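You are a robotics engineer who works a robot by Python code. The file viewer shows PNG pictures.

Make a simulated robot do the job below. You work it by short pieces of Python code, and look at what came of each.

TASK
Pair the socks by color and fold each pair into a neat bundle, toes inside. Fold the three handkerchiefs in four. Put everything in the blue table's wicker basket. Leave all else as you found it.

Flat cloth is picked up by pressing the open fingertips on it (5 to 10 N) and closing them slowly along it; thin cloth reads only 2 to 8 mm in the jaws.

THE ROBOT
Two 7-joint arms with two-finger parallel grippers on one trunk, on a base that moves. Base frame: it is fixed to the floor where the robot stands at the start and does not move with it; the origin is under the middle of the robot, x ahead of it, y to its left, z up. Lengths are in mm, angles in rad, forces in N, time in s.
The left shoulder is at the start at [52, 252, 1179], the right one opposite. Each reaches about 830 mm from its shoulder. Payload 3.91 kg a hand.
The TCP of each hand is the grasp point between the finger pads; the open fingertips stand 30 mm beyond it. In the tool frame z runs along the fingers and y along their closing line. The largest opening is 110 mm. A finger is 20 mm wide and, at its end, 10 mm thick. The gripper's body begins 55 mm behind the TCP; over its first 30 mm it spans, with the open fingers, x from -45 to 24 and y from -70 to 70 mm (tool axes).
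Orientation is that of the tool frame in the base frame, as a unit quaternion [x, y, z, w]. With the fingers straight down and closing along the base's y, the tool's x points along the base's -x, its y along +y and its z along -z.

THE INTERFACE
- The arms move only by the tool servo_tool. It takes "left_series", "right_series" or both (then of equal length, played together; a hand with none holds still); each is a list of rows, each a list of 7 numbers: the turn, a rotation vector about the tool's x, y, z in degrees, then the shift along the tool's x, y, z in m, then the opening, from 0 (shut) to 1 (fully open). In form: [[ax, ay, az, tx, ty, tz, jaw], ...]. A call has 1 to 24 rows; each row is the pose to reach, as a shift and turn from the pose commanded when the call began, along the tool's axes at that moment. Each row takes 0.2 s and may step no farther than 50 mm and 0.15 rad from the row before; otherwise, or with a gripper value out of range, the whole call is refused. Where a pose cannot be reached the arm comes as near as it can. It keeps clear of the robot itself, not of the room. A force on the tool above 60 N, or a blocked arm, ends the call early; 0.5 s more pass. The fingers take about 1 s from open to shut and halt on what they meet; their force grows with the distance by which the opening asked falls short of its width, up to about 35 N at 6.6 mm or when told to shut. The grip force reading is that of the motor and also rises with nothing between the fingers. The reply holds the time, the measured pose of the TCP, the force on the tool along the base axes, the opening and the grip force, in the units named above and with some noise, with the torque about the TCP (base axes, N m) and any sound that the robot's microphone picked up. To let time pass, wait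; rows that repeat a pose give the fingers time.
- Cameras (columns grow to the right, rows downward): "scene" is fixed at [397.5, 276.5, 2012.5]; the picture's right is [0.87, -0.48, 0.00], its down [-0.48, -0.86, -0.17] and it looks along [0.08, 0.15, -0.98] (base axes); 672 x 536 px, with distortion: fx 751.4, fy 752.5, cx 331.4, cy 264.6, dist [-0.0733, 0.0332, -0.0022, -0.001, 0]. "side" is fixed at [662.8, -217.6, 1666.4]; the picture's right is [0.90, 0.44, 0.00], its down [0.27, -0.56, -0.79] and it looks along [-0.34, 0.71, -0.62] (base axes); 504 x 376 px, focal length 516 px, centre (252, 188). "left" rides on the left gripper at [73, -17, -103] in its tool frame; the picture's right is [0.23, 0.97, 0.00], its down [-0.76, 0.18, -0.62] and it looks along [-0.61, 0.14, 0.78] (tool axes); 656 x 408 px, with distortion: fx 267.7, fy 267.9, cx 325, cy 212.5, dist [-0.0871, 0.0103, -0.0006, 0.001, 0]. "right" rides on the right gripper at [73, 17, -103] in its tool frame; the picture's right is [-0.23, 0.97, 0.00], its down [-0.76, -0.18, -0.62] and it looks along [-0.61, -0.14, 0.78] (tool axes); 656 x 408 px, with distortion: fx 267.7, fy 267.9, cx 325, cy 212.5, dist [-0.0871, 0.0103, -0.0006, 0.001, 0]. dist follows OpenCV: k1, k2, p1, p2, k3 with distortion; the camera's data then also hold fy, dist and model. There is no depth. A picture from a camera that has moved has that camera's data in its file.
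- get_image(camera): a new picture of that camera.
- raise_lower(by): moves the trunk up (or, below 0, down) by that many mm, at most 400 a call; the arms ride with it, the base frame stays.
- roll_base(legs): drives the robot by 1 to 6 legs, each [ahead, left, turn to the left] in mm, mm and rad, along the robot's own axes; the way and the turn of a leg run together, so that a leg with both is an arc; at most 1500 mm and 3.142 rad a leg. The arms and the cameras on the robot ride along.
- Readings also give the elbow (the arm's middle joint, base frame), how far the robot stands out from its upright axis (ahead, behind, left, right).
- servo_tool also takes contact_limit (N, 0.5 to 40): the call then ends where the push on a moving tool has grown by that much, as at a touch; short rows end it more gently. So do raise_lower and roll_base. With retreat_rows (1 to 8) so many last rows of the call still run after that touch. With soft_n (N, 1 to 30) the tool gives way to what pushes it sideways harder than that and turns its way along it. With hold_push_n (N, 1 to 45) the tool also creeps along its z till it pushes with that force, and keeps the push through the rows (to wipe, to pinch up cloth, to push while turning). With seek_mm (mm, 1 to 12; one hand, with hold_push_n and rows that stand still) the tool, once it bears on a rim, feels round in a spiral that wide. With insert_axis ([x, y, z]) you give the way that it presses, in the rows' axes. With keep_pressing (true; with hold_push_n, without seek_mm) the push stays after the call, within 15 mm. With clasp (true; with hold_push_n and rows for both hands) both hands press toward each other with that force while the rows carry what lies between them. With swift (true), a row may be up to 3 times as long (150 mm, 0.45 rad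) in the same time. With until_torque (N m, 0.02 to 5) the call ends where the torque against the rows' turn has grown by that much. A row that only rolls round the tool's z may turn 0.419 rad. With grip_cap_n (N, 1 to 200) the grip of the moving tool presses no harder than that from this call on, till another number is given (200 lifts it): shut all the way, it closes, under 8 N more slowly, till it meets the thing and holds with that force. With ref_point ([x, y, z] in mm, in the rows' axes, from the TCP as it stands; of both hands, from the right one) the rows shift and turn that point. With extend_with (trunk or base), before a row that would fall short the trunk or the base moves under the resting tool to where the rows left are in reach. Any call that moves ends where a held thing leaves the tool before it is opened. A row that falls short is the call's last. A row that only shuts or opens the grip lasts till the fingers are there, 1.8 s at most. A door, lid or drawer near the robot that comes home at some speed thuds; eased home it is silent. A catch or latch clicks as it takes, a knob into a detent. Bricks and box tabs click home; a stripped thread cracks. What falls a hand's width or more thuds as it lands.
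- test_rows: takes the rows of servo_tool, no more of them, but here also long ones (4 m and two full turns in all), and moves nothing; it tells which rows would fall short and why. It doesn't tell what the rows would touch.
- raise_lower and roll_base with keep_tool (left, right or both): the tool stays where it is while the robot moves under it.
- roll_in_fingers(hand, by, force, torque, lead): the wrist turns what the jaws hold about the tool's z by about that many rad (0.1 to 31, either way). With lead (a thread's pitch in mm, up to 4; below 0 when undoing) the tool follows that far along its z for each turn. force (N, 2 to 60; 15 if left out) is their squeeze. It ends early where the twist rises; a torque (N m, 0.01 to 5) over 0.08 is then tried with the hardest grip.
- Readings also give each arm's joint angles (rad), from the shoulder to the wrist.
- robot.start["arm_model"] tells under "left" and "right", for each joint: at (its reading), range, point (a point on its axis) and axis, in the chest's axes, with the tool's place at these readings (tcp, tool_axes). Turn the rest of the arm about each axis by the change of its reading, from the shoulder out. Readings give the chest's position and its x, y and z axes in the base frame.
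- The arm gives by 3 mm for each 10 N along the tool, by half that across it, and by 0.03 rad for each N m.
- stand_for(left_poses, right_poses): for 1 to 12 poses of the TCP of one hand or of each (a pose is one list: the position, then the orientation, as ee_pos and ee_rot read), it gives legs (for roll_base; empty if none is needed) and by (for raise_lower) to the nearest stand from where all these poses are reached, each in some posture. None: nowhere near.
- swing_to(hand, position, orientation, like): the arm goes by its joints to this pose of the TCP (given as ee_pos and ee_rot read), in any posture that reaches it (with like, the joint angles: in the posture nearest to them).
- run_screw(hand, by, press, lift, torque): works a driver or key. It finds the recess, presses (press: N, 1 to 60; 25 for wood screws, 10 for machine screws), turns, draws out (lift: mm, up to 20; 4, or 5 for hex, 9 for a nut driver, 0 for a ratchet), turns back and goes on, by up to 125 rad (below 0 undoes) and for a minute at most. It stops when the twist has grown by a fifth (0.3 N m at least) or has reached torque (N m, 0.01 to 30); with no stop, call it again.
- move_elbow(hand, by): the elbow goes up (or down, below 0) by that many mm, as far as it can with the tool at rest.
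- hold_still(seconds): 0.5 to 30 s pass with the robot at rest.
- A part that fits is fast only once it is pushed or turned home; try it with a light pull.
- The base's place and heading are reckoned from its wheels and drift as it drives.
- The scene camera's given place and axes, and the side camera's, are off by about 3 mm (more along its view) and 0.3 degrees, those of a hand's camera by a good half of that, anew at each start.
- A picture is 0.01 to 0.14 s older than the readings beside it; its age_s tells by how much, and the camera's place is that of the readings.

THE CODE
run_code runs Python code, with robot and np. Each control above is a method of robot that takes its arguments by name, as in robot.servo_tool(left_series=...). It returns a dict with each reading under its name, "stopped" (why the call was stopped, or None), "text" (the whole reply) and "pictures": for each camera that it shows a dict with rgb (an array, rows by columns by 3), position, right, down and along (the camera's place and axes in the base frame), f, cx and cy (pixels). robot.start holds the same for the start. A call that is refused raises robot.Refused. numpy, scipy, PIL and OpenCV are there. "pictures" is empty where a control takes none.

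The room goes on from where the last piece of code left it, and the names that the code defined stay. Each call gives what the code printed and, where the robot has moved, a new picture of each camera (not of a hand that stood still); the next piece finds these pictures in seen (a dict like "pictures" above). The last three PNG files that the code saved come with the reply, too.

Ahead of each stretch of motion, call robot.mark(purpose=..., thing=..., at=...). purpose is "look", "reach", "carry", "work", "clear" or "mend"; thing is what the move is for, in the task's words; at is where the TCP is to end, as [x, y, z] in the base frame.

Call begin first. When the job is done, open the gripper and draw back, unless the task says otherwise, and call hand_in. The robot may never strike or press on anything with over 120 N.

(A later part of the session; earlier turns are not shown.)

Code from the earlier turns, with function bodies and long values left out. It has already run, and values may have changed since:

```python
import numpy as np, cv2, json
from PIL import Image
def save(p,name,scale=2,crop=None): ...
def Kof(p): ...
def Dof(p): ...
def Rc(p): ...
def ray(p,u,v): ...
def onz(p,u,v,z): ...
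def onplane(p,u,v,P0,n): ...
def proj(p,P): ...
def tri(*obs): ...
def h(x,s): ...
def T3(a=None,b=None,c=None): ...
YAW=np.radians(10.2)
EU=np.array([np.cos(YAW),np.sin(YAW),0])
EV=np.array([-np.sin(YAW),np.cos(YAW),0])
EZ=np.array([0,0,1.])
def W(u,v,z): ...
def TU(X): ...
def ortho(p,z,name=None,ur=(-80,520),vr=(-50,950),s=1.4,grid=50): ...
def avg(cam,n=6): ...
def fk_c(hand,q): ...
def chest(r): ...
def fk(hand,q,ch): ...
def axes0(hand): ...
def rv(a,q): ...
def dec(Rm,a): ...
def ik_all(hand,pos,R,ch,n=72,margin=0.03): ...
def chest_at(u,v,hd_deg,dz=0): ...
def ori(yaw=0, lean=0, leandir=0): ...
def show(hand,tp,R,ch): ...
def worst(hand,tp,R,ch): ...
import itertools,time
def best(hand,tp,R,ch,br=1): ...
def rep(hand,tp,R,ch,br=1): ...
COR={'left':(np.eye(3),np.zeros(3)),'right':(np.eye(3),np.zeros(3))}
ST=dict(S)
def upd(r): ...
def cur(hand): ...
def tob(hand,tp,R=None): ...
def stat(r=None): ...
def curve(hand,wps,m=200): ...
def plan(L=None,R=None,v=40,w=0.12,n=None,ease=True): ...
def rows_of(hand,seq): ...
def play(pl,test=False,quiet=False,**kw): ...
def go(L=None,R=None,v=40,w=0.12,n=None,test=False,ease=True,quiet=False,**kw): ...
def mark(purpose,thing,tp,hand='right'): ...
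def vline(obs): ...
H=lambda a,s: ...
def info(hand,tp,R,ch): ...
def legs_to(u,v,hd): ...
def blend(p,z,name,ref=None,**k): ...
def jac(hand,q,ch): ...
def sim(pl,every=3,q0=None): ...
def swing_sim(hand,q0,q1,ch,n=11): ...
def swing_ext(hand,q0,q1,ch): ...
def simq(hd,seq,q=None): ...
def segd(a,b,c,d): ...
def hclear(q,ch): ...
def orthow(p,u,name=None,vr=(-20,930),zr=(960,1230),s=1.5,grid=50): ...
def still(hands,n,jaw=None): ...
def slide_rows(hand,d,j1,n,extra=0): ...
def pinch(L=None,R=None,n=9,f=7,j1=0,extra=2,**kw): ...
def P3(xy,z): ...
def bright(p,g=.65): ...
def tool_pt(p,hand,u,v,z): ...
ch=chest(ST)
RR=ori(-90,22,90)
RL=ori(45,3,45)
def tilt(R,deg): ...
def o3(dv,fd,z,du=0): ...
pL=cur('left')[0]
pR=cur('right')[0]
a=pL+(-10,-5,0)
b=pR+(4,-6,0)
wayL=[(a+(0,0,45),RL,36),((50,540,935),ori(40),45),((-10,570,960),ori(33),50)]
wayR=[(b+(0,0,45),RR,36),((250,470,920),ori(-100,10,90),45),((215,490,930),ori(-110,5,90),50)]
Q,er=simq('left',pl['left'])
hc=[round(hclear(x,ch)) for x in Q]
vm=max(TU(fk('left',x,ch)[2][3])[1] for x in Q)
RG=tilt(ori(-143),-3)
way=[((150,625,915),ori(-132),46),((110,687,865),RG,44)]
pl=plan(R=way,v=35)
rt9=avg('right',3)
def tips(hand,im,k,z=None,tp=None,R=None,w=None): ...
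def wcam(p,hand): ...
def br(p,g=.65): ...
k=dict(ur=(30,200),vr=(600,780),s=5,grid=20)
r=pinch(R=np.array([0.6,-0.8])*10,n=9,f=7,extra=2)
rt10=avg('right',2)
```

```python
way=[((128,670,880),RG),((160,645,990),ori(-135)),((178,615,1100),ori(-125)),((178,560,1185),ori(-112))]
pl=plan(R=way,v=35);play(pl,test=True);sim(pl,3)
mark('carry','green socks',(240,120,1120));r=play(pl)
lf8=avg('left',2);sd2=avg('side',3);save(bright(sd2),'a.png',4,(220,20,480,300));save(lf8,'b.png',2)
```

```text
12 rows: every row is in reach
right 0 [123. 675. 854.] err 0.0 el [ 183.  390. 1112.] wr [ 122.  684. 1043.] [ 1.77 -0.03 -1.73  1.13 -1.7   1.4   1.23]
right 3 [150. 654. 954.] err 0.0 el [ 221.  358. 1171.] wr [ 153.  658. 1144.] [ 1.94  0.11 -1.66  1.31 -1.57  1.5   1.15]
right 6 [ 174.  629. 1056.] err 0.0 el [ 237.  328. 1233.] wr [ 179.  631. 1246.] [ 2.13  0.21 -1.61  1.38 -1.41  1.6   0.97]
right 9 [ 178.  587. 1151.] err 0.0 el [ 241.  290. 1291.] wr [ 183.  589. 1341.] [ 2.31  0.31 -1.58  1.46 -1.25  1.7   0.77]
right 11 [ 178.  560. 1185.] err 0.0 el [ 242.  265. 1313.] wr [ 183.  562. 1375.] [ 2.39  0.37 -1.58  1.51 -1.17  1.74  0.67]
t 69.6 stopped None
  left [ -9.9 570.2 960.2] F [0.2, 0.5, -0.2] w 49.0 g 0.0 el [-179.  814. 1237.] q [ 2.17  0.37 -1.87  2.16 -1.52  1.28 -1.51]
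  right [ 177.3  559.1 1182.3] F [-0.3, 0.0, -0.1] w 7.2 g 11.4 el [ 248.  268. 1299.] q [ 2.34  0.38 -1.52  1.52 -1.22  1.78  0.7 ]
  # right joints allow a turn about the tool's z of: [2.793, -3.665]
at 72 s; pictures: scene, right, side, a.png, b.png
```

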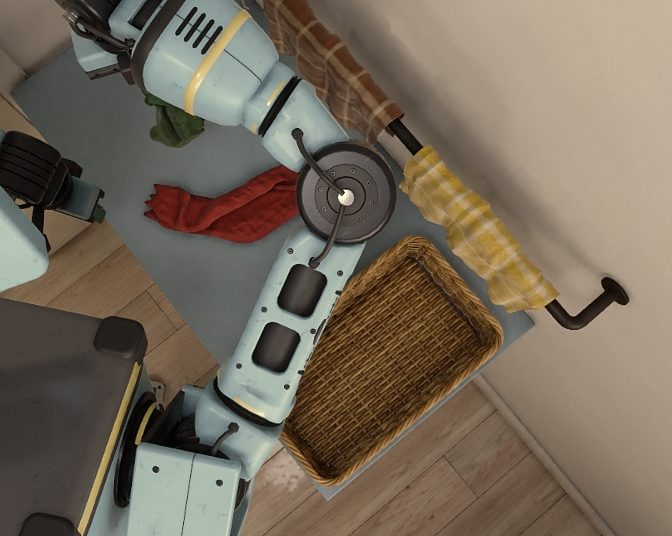

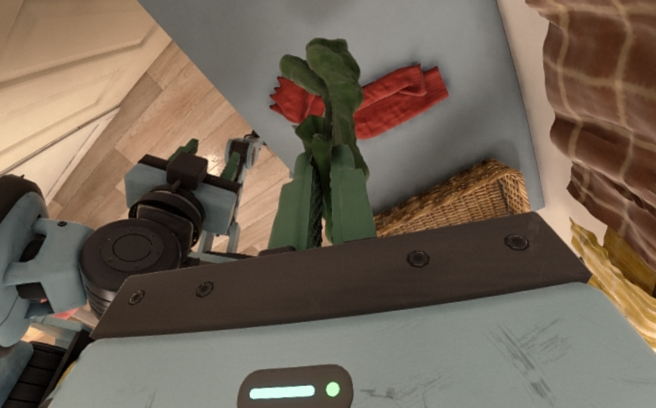

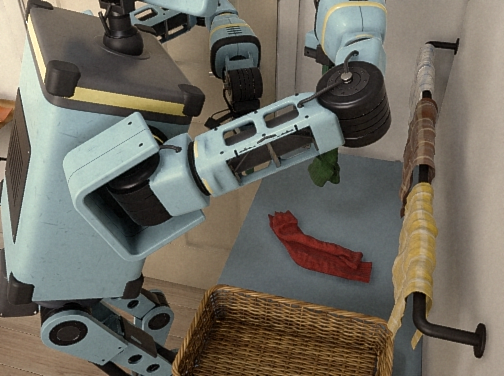

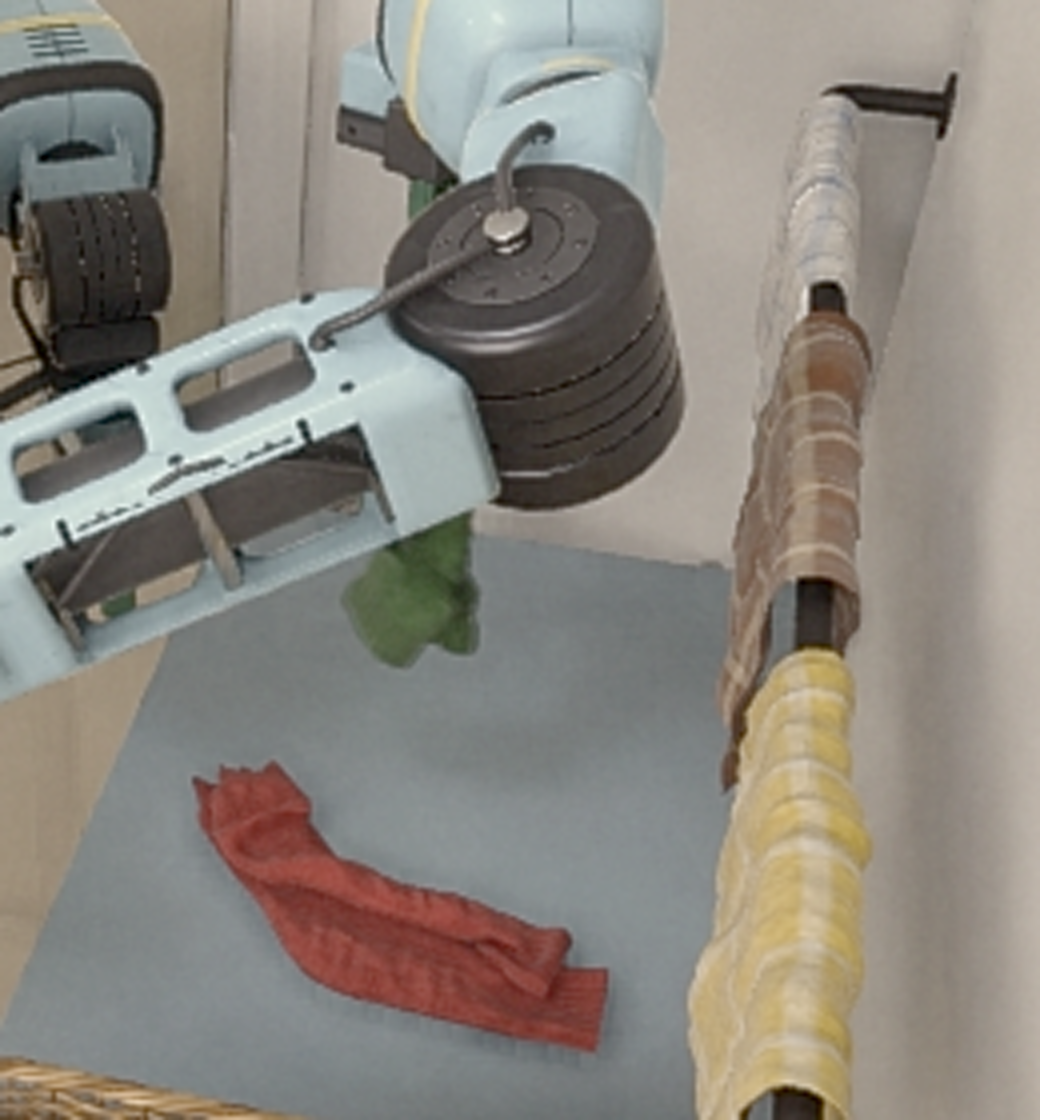

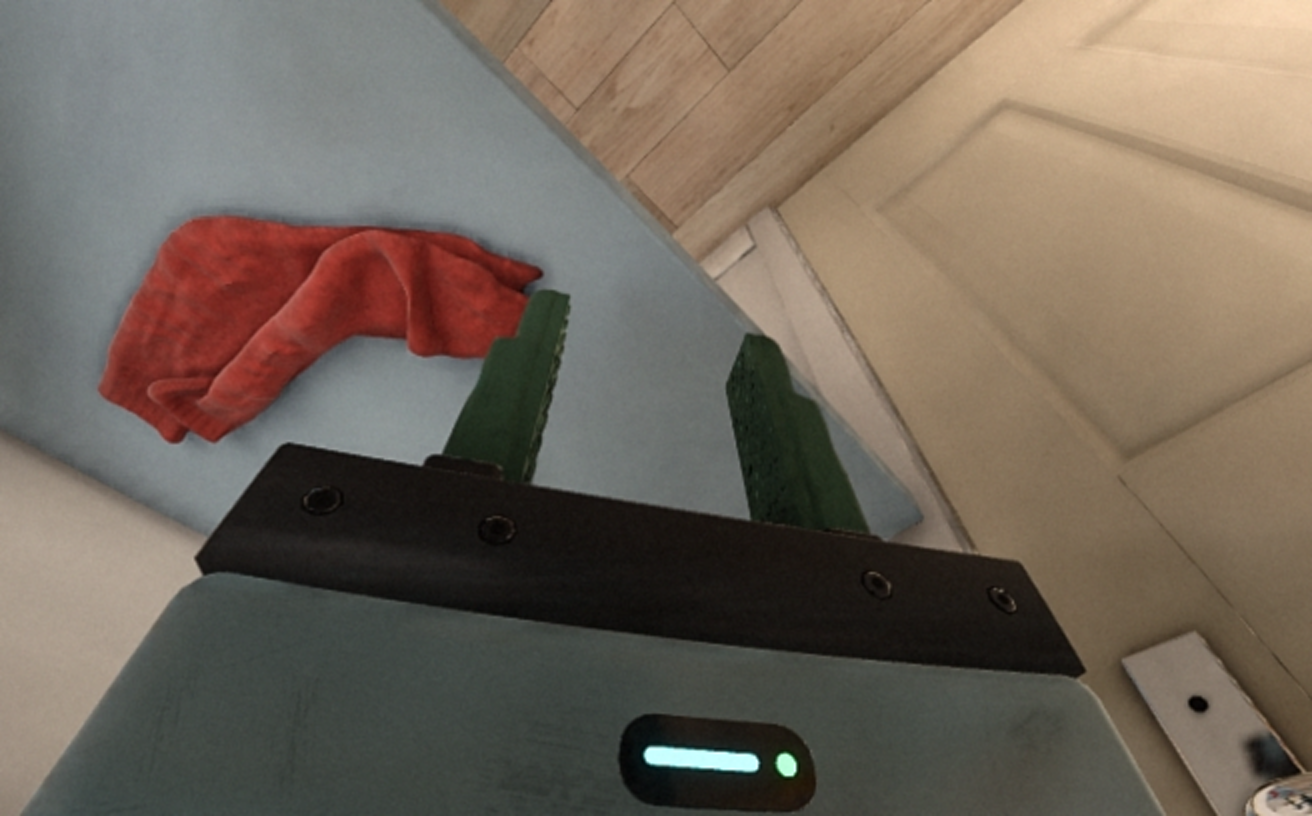

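```python
poses=[((240,100,1130),ori(-90)),((140,100,1030),ori(-90)),((45,90,940),ori(-90)),((45,175,940),ori(-90)),((150,130,850),ori(-90,25,180)),((240,170,835),ori(-60)),((55,100,850),ori(-90,15,0)),((55,170,850),ori(-90)),((92,553,835),ori(-143))]
for st in itertools.product((-330,-380),(240,290),(15,25,35)):
    c_=chest_at(*st);out=[]
    for tp,R in poses:
        o=[x for x in ik_all('right',W(*tp),R,c_,24,0.0) if x[0][5]>0]
        out.append(round(float(max(x[2] for x in o)),2) if o else None)
    print(st,out)
ps=[robot.get_image(camera=c) for c in('right','scene','side')];ps=[list(p['pictures'].values())[0] if 'pictures' in p else p for p in ps]
save(bright(ps[0]),'a.png',5,(220,10,440,200));save(bright(ps[1]),'b.png',6,(110,60,240,180));save(bright(ps[2]),'c.png',7,(280,110,380,210))
```

```text
(-330, 240, 15) [0.4, 0.4, 0.07, 0.19, 0.64, 0.72, 0.08, 0.31, None]
(-330, 240, 25) [0.37, 0.25, None, 0.04, 0.59, 0.71, None, 0.16, 0.19]
(-330, 240, 35) [0.44, 0.11, None, None, 0.55, 0.63, None, 0.03, 0.48]
(-330, 290, 15) [0.32, 0.37, 0.03, 0.11, 0.53, 0.66, 0.04, 0.23, 0.12]
(-330, 290, 25) [0.41, 0.22, None, None, 0.62, 0.74, None, 0.1, 0.39]
(-330, 290, 35) [0.49, 0.1, None, None, 0.55, 0.59, None, None, 0.61]
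(-380, 240, 15) [0.44, 0.52, 0.24, 0.35, 0.59, 0.72, 0.22, 0.46, None]
(-380, 240, 25) [0.37, 0.43, 0.09, 0.19, 0.56, 0.74, 0.09, 0.31, 0.13]
(-380, 240, 35) [0.46, 0.29, None, 0.04, 0.53, 0.66, None, 0.17, 0.48]
(-380, 290, 15) [0.36, 0.46, 0.21, 0.27, 0.55, 0.68, 0.19, 0.39, 0.04]
(-380, 290, 25) [0.41, 0.41, 0.07, 0.12, 0.59, 0.79, 0.06, 0.24, 0.37]
(-380, 290, 35) [0.51, 0.28, None, None, 0.53, 0.72, None, 0.12, 0.63]
at 72 s; pictures: a.png, b.png, c.png
```

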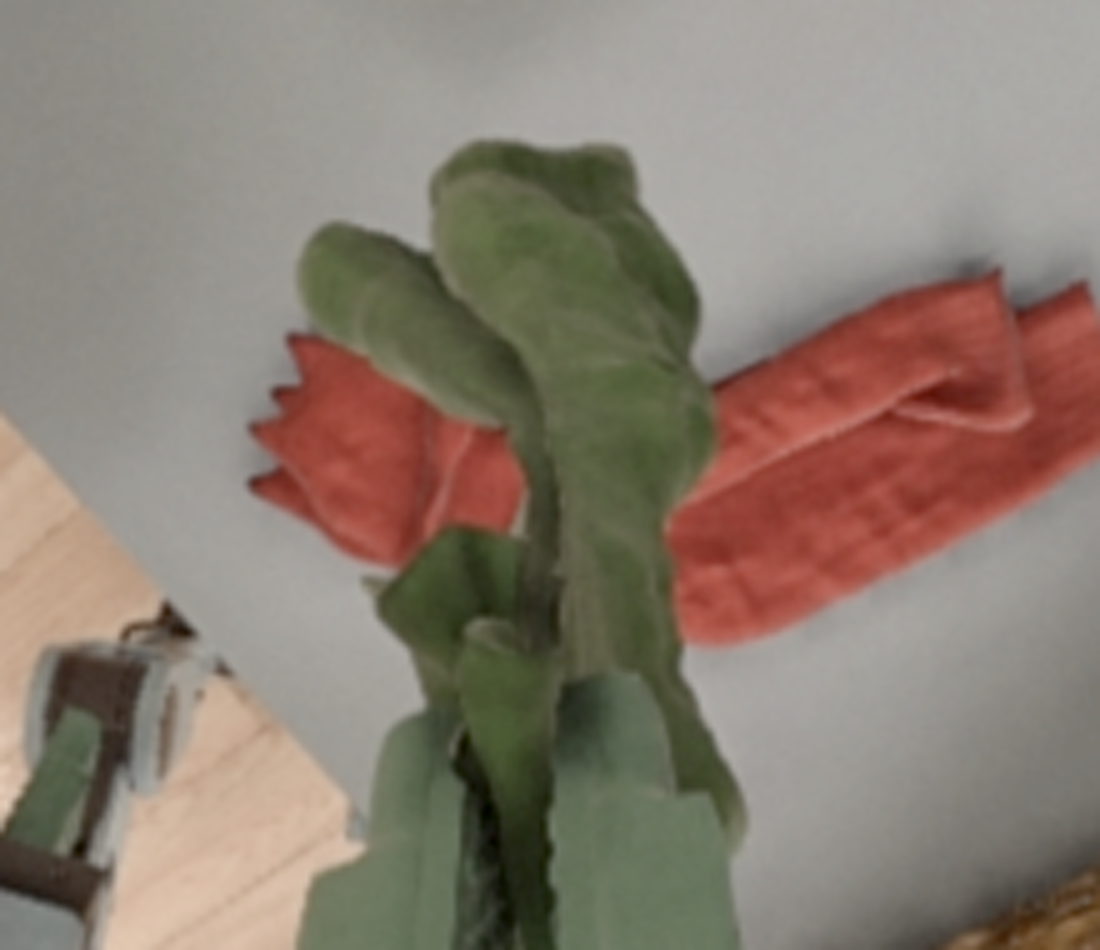

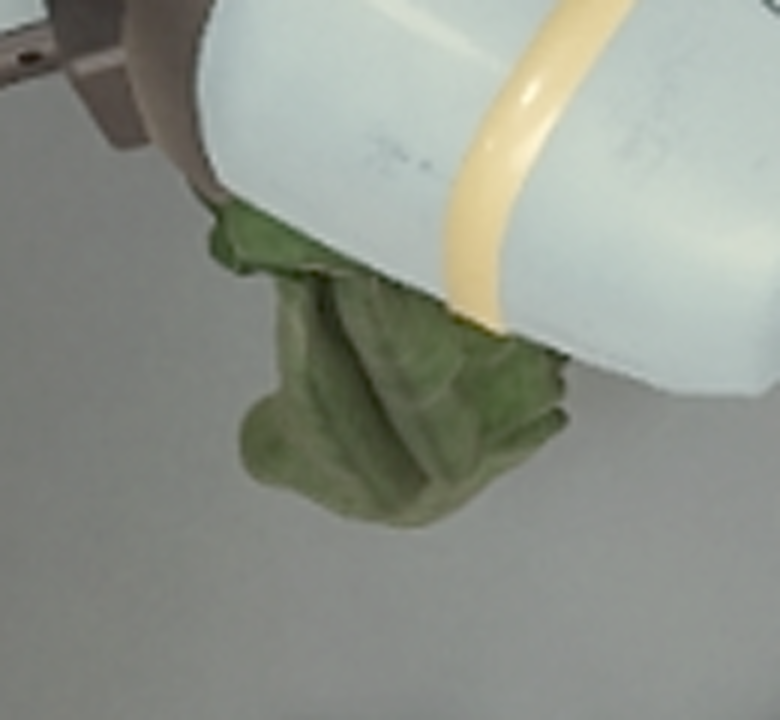

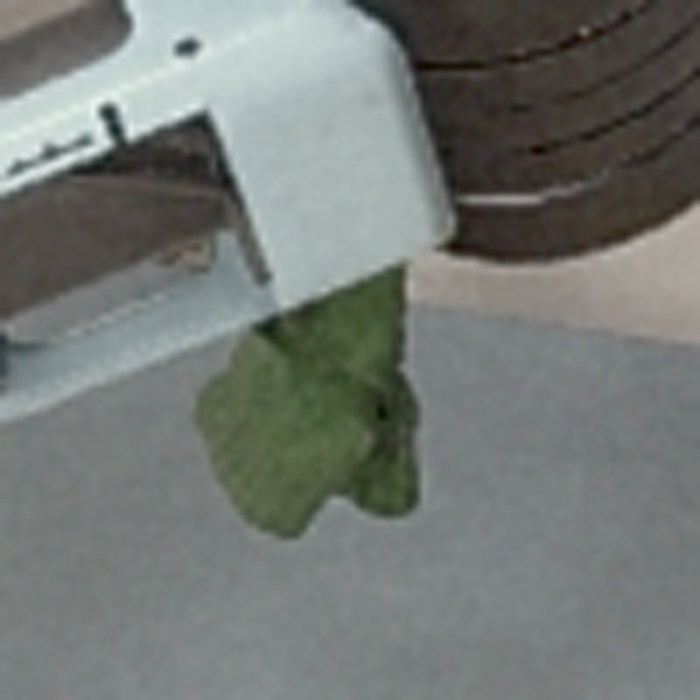

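```python
a,l,t=legs_to(-395,275,23);print(a,l,t)
def twist(a,l,t):
    d=rv(EZ,-t/2)@np.array([a,l,0.])*((t/2)/np.sin(t/2) if abs(t)>1e-6 else 1);return [float(d[0]),float(d[1]),float(t)]
print(twist(a,l,t))
r=upd(robot.roll_base(legs=[twist(a,l,t)]));stat(r);x,y,th=ST['robot x, y, heading'];print(TU((x,y,0)).round(),np.degrees(th-YAW))
pl=plan(R=[((150,230,1190),ori(-110)),((235,120,1190),ori(-90))],v=30);play(pl,test=True);sim(pl,3)
```

```text
-135.43567120833552 62.97117482021572 -0.28855068833788255
[-143.57983774478282, 42.99361635385316, -0.28855068833788255]
t 73.9 stopped None
  left [-90.7 455.7 959.6] F [0.2, 0.6, -0.4] w 49.0 g 0.1 el [-184.  736. 1237.] q [ 2.17  0.37 -1.87  2.16 -1.52  1.28 -1.51]
  right [  85.7  389.9 1181.5] F [-0.8, 0.4, 0.3] w 7.2 g 11.0 el [  69.   93. 1299.] q [ 2.34  0.38 -1.52  1.52 -1.22  1.78  0.7 ]
[-386.  276.    0.] 23.031552117587744
12 rows: every row is in reach
right 0 [  90.  374. 1183.] err 0.0 el [  69.   77. 1303.] wr [  95.  376. 1373.] [ 2.37  0.42 -1.54  1.56 -1.2   1.76  0.66]
right 3 [ 119.  291. 1188.] err 0.0 el [6.300e+01 1.000e+00 1.303e+03] wr [ 124.  293. 1378.] [ 2.42  0.65 -1.59  1.67 -1.18  1.78  0.37]
right 6 [ 158.  215. 1190.] err 0.0 el [  50.  -56. 1291.] wr [ 163.  217. 1380.] [ 2.44  0.82 -1.63  1.66 -1.21  1.83  0.01]
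right 9 [ 211.  146. 1190.] err 0.0 el [  40.  -86. 1280.] wr [ 216.  148. 1380.] [ 2.44  0.92 -1.67  1.52 -1.29  1.87 -0.46]
right 11 [ 235.  120. 1190.] err 0.0 el [  39.  -89. 1279.] wr [ 240.  122. 1380.] [ 2.45  0.93 -1.69  1.42 -1.32  1.88 -0.66]
at 75 s; pictures: scene, right, left, side
```

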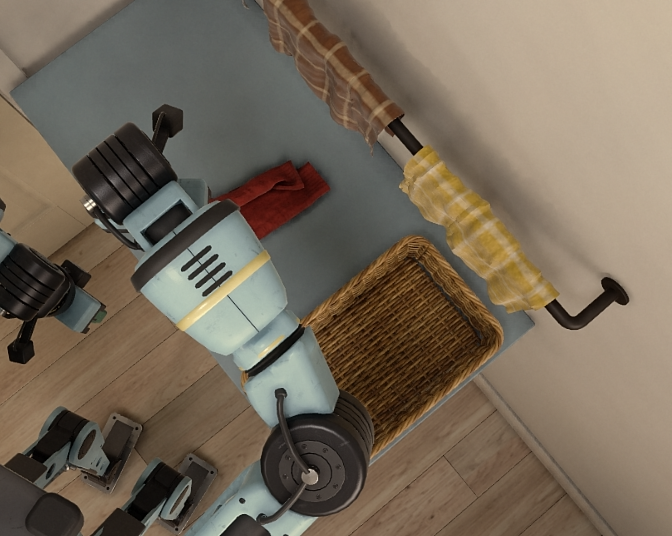

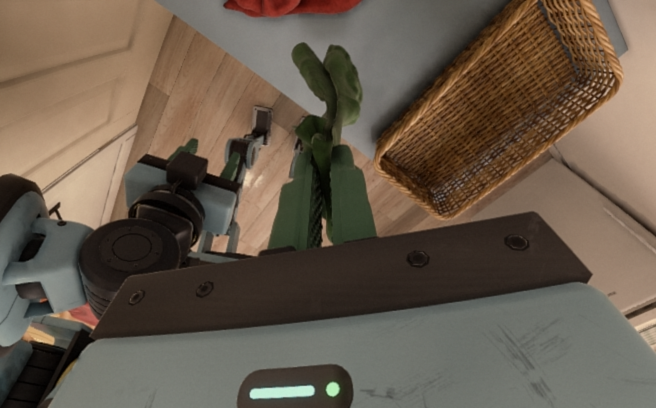

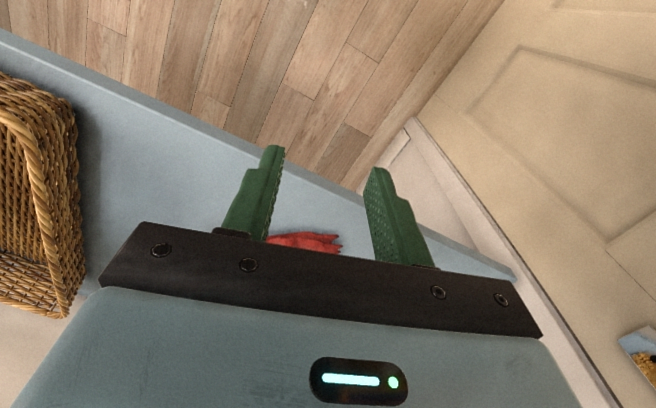

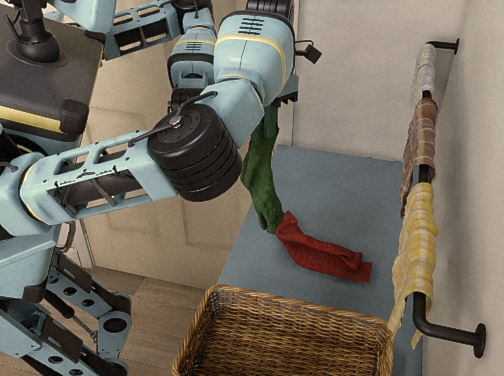

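```python
sd3=avg('side',3);save(bright(sd3),'a.png',7,(220,90,320,250))
r=play(pl)
sd4=avg('side',1);rt11=avg('right',1)
save(bright(sd4),'b.png',4,(230,100,480,376));save(bright(rt11),'c.png',5,(220,10,440,200))
```

```text
t 82.5 stopped None
  left [-91.5 455.3 959.9] F [0.0, 0.0, 0.1] w 49.0 g 0.0 el [-183.  737. 1237.] q [ 2.17  0.37 -1.87  2.16 -1.52  1.28 -1.51]
  right [ 234.8  119.7 1190.5] F [-0.8, 0.1, 0.1] w 7.0 g 11.0 el [  39.  -89. 1279.] q [ 2.45  0.93 -1.69  1.42 -1.32  1.88 -0.66]
  # right joints allow a turn about the tool's z of: [3.665, -2.269]
at 84 s; pictures: scene, right, side, a.png, b.png, c.png
```

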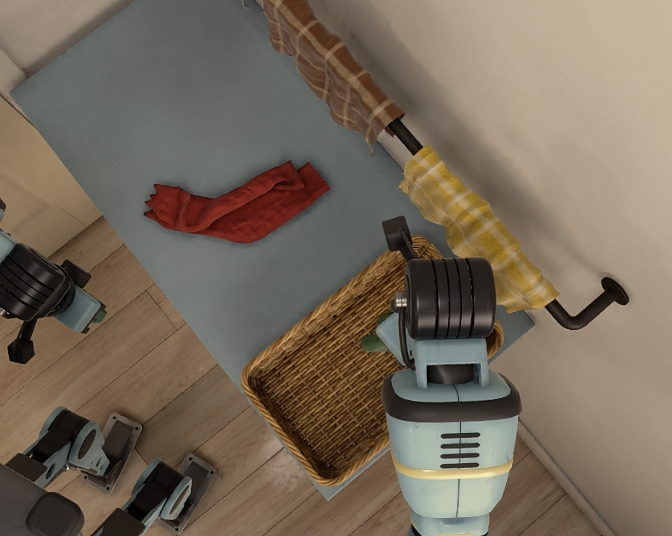

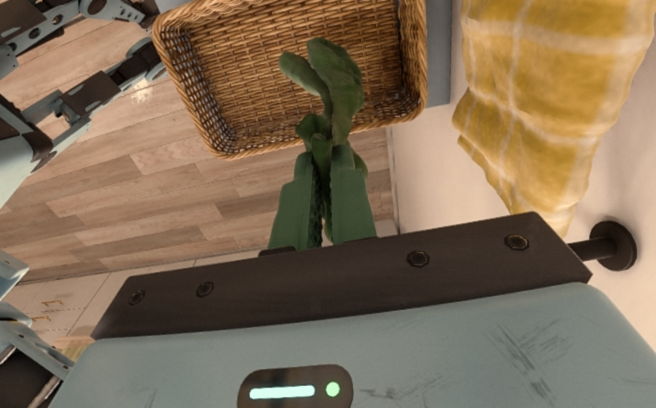

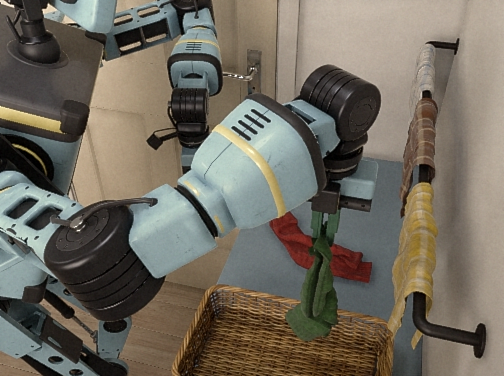

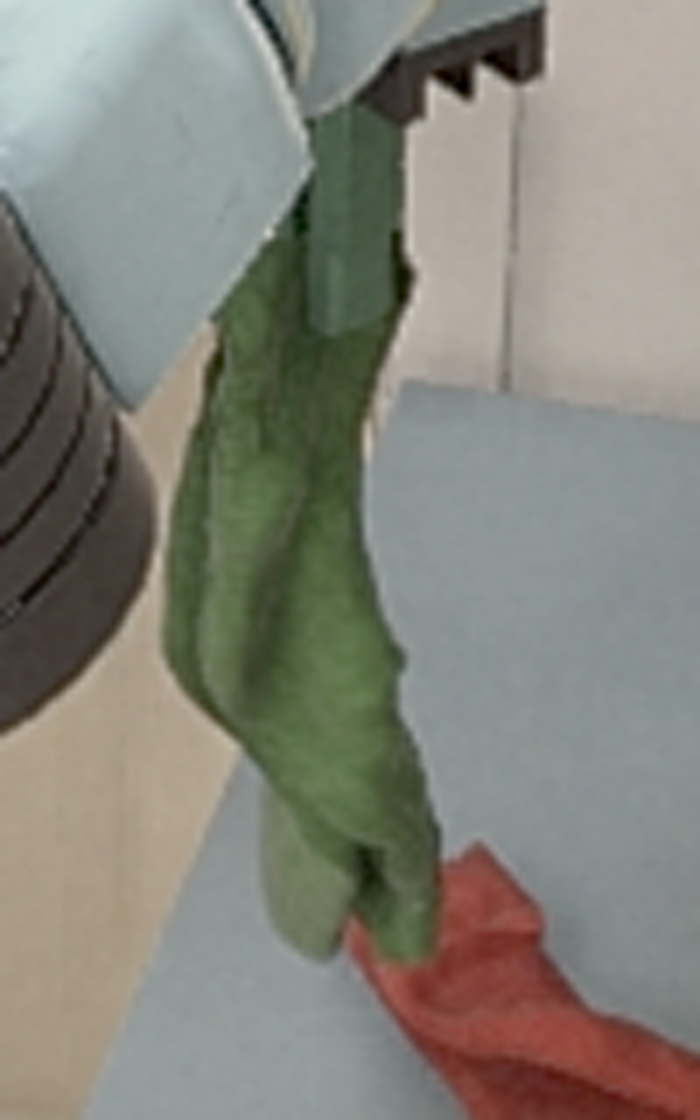

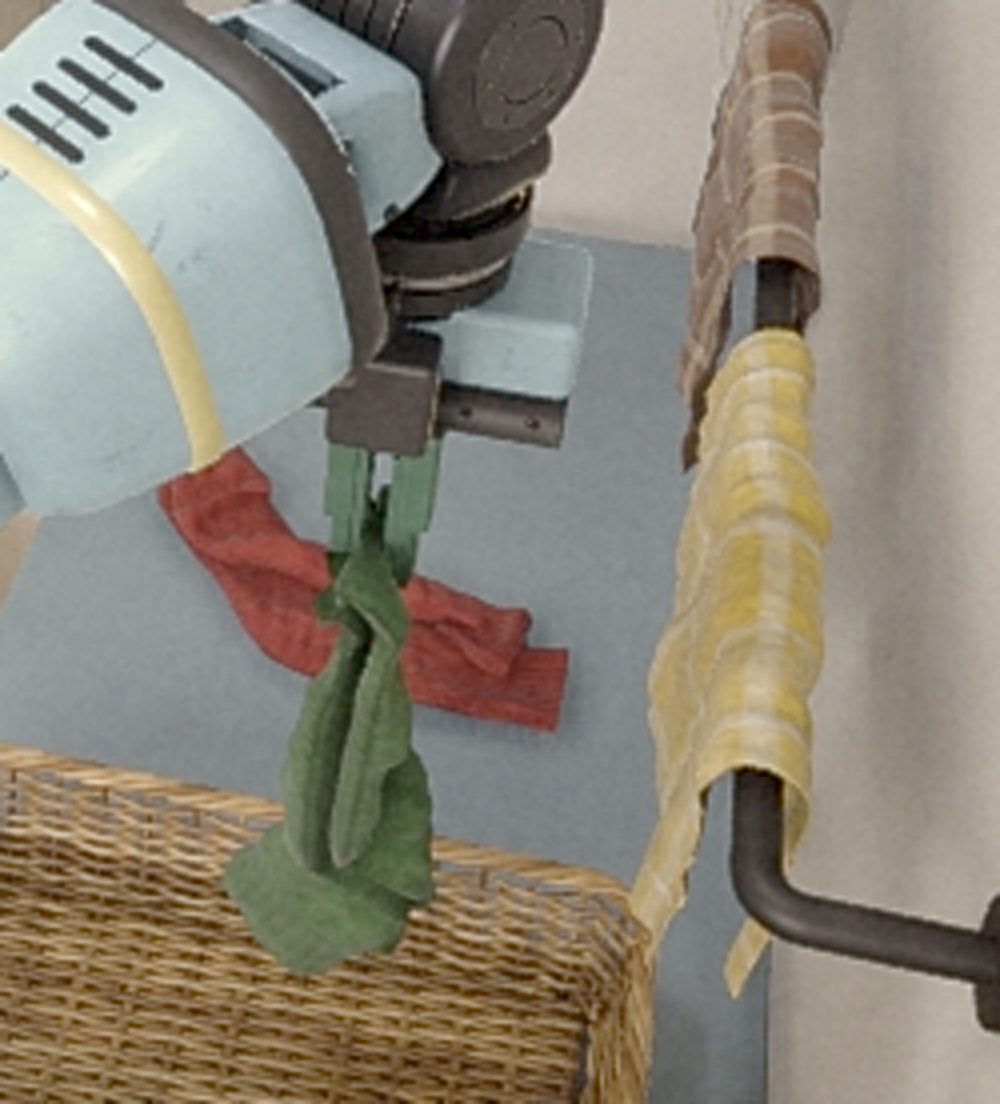

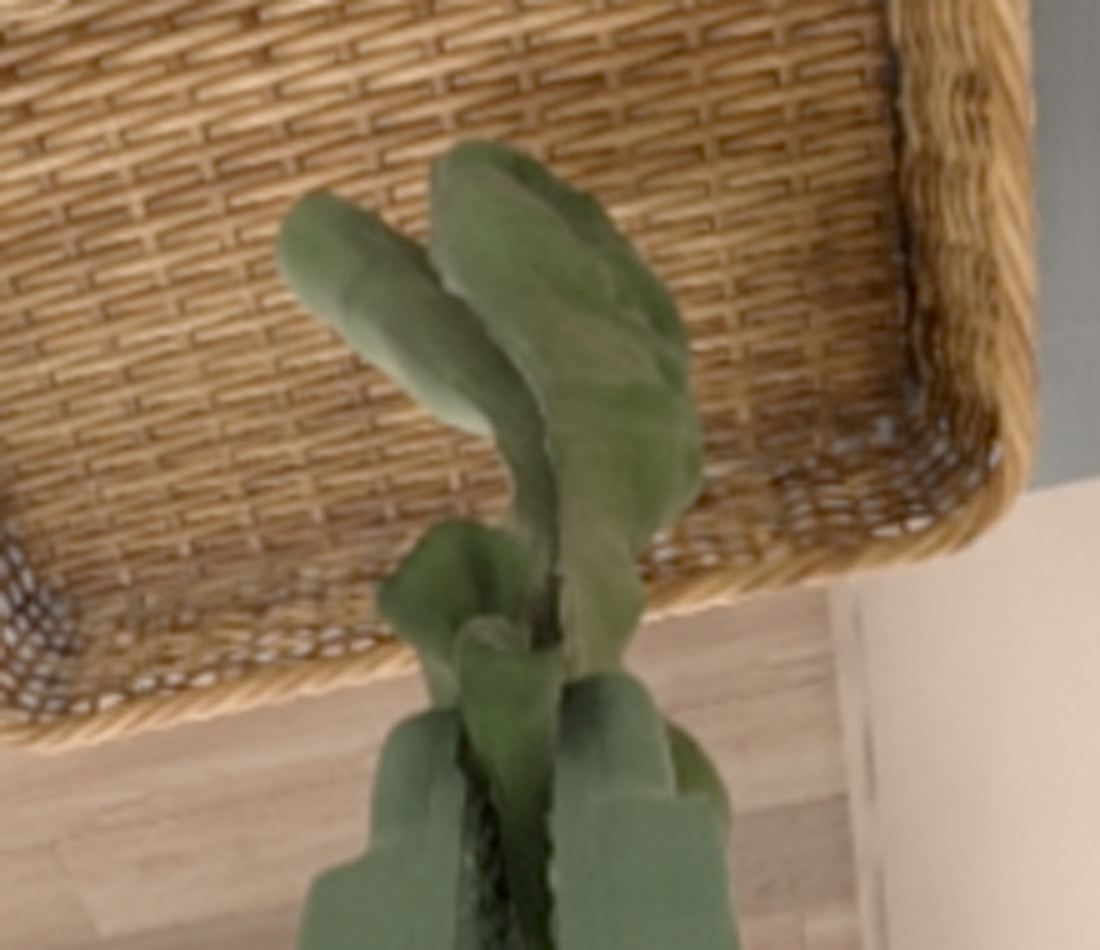

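```python
RB=ori(-90)
way=[((258,103,1130),RB),((258,100,1088),RB),((215,100,1052),RB),((150,100,1000),RB)]
pl=plan(R=way,v=20);play(pl,test=True)
mark('work','green socks',(150,100,1000));r=play(pl)
sd4=avg('side',1);rt11=avg('right',1)
save(bright(sd4),'b.png',4,(170,200,420,376));save(bright(rt11),'c.png',3,(120,0,520,230))
```

```text
14 rows: every row is in reach
t 89.4 stopped None
  left [-91.5 455.4 959.9] F [0.2, -0.1, -0.2] w 49.0 g 0.2 el [-184.  735. 1239.] q [ 2.16  0.37 -1.88  2.15 -1.53  1.27 -1.51]
  right [148.7 100.4 999.7] F [-0.6, 0.3, -0.3] w 7.0 g 11.3 el [ 1.000e+00 -1.660e+02  1.202e+03] q [ 2.14  1.24 -1.77  2.   -1.52  1.52 -0.42]
  # right joints allow a turn about the tool's z of: [3.316, -2.443]
at 90 s; pictures: scene, right, side, b.png, c.png
```

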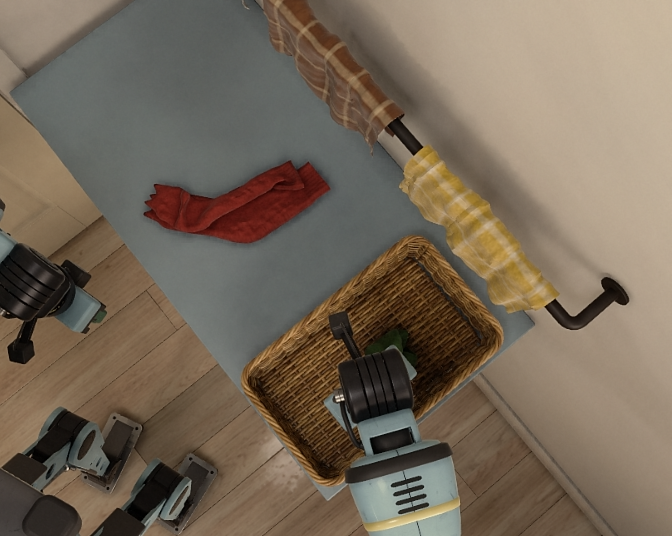

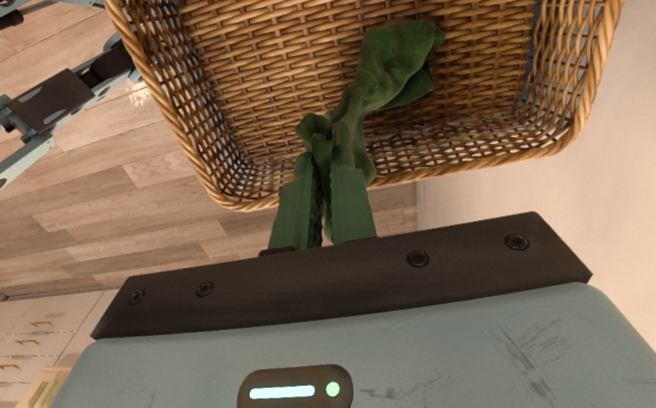

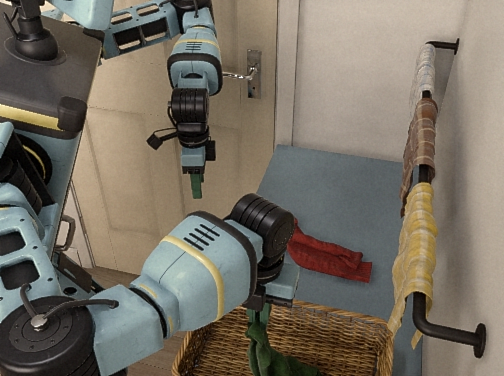

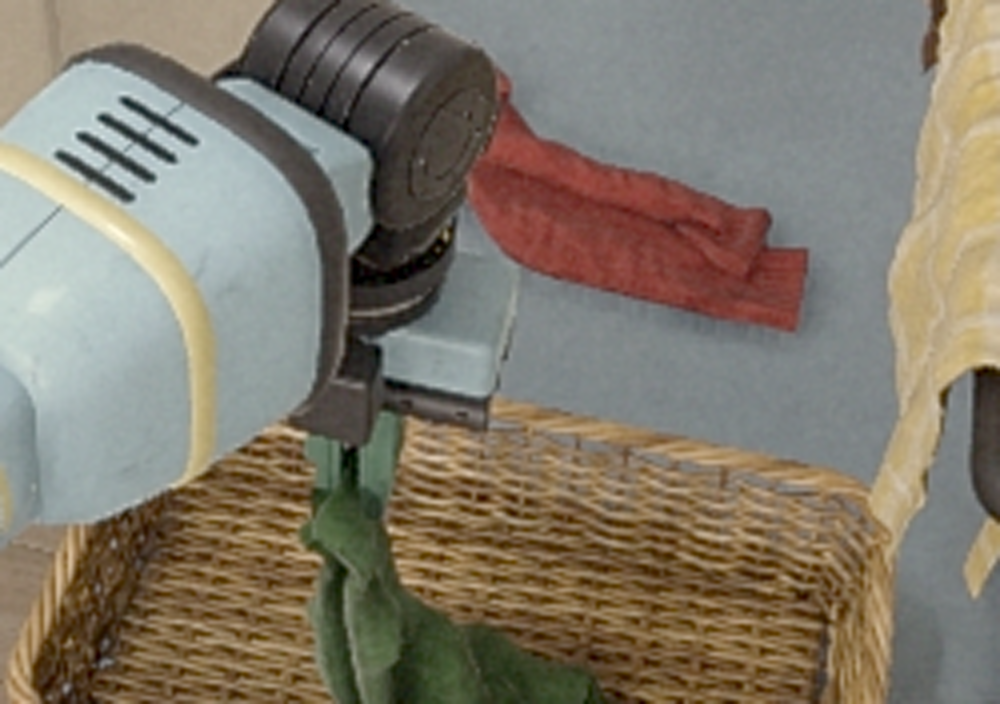

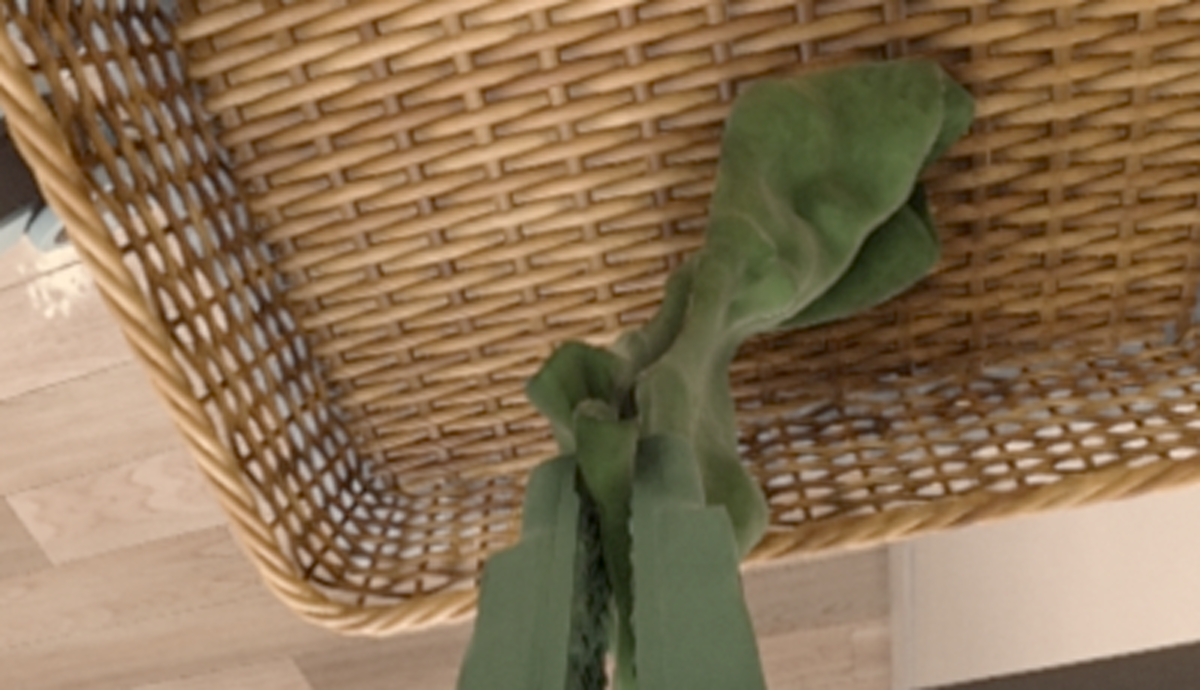

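```python
way=[((90,98,950),ori(-90,5,180)),((58,96,912),ori(-90,12,180))]
pl=plan(R=way,v=18);play(pl,test=True);sim(pl,2)
r=play(pl)
sc2=avg('scene',2);rt11=avg('right',1)
save(bright(sc2),'b.png',4,(230,230,510,500));save(bright(rt11),'c.png',3,(200,0,620,230))
```

```text
9 rows: every row is in reach
right 0 [141. 100. 994.] err 0.0 el [-1.000e+00 -1.680e+02  1.197e+03] wr [ 148.  102. 1184.] [ 2.11  1.25 -1.74  2.02 -1.53  1.53 -0.41]
right 2 [116.  99. 974.] err 0.0 el [  -8. -175. 1187.] wr [ 129.  101. 1164.] [ 2.02  1.28 -1.71  2.09 -1.55  1.51 -0.37]
right 4 [ 92.  98. 952.] err 0.0 el [ -13. -180. 1177.] wr [ 113.  100. 1141.] [ 1.94  1.3  -1.69  2.14 -1.57  1.49 -0.33]
right 6 [ 70.  97. 928.] err 0.0 el [ -15. -181. 1167.] wr [ 106.   99. 1115.] [ 1.85  1.31 -1.68  2.16 -1.55  1.46 -0.33]
right 8 [ 58.  96. 912.] err 0.0 el [ -15. -181. 1160.] wr [ 103.   98. 1098.] [ 1.78  1.3  -1.66  2.15 -1.55  1.45 -0.33]
t 92.7 stopped None
  left [-91.4 455.4 959.6] F [0.3, 0.0, -0.2] w 49.0 g 0.0 el [-184.  736. 1237.] q [ 2.17  0.37 -1.87  2.16 -1.52  1.28 -1.51]
  right [ 58.1  96.2 912.2] F [-0.6, 0.0, -0.1] w 7.0 g 11.1 el [ -11. -178. 1177.] q [ 2.03  1.29 -1.92  2.16 -1.5   1.39 -0.33]
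  # right joints allow a turn about the tool's z of: [3.316, -2.618]
at 93 s; pictures: scene, right, side, b.png, c.png
```

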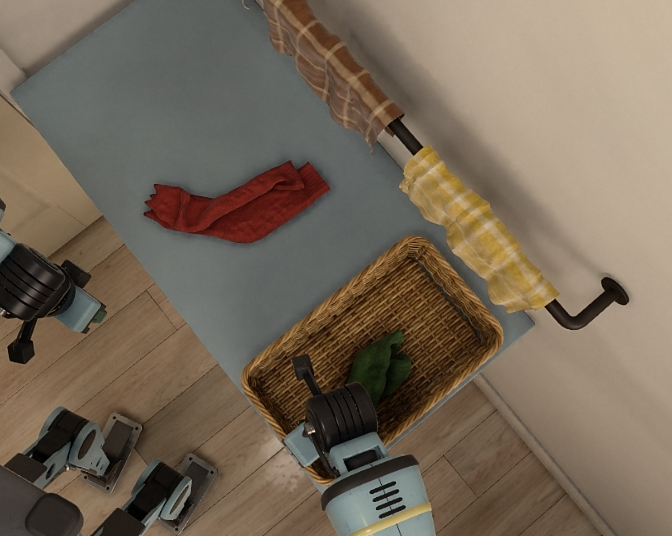

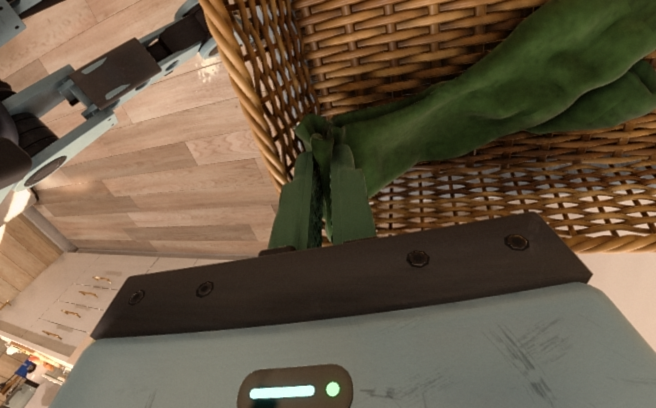

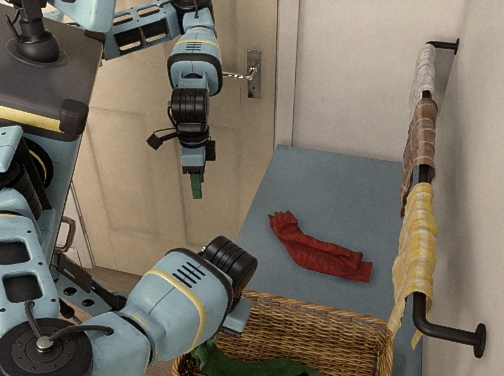

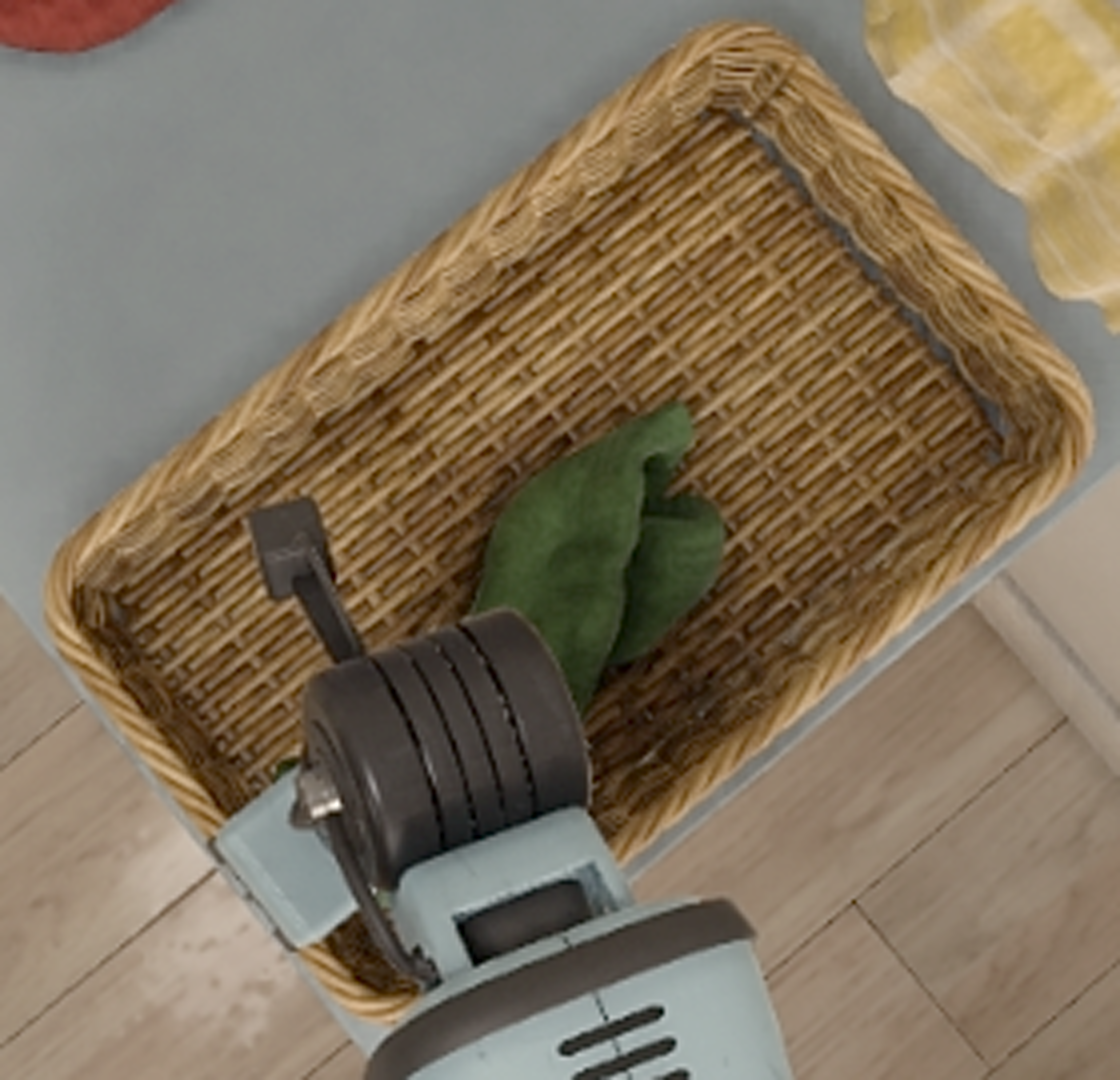

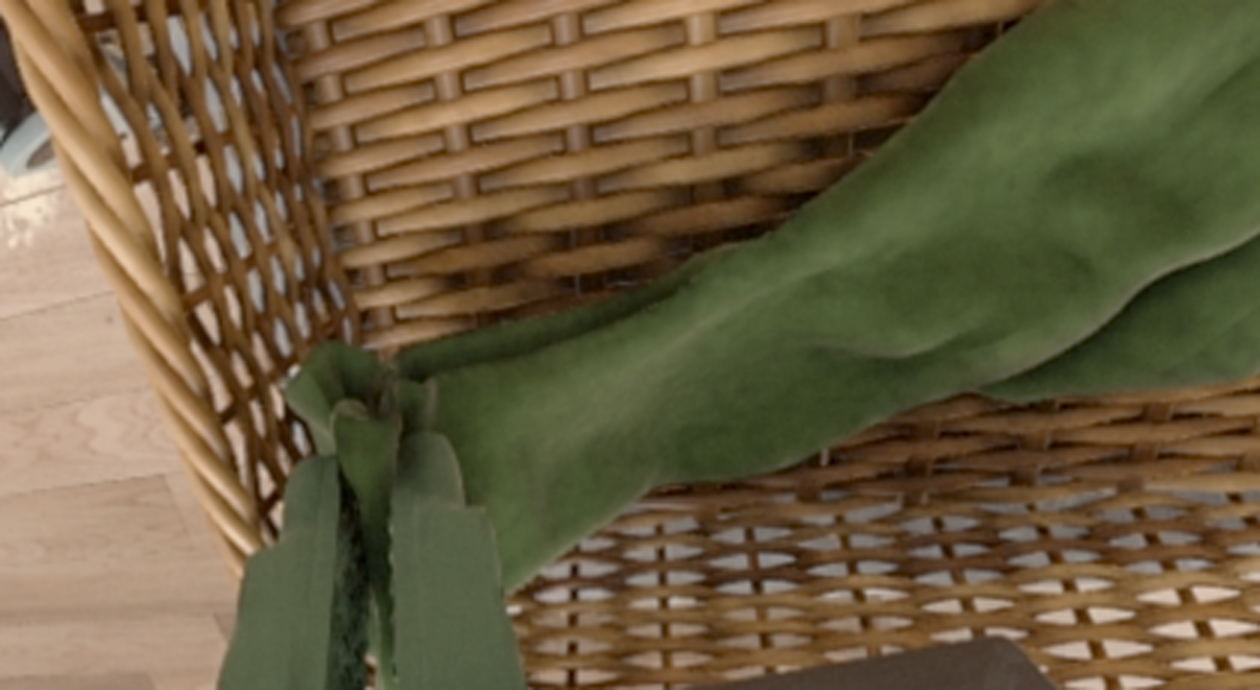

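```python
sc2=avg('scene',8);rt11=avg('right',3)
k=dict(ur=(0,380),vr=(0,250),s=2.8,grid=20)
Image.fromarray(np.hstack([ortho(br(sc2,.55),812,**k),ortho(br(wcam(rt11,'right'),.55),812,**k)])).save('a.png')
save(bright(sc2,.5),'b.png',10,(330,315,430,415))
```

```text
at 93 s; pictures: a.png, b.png
```

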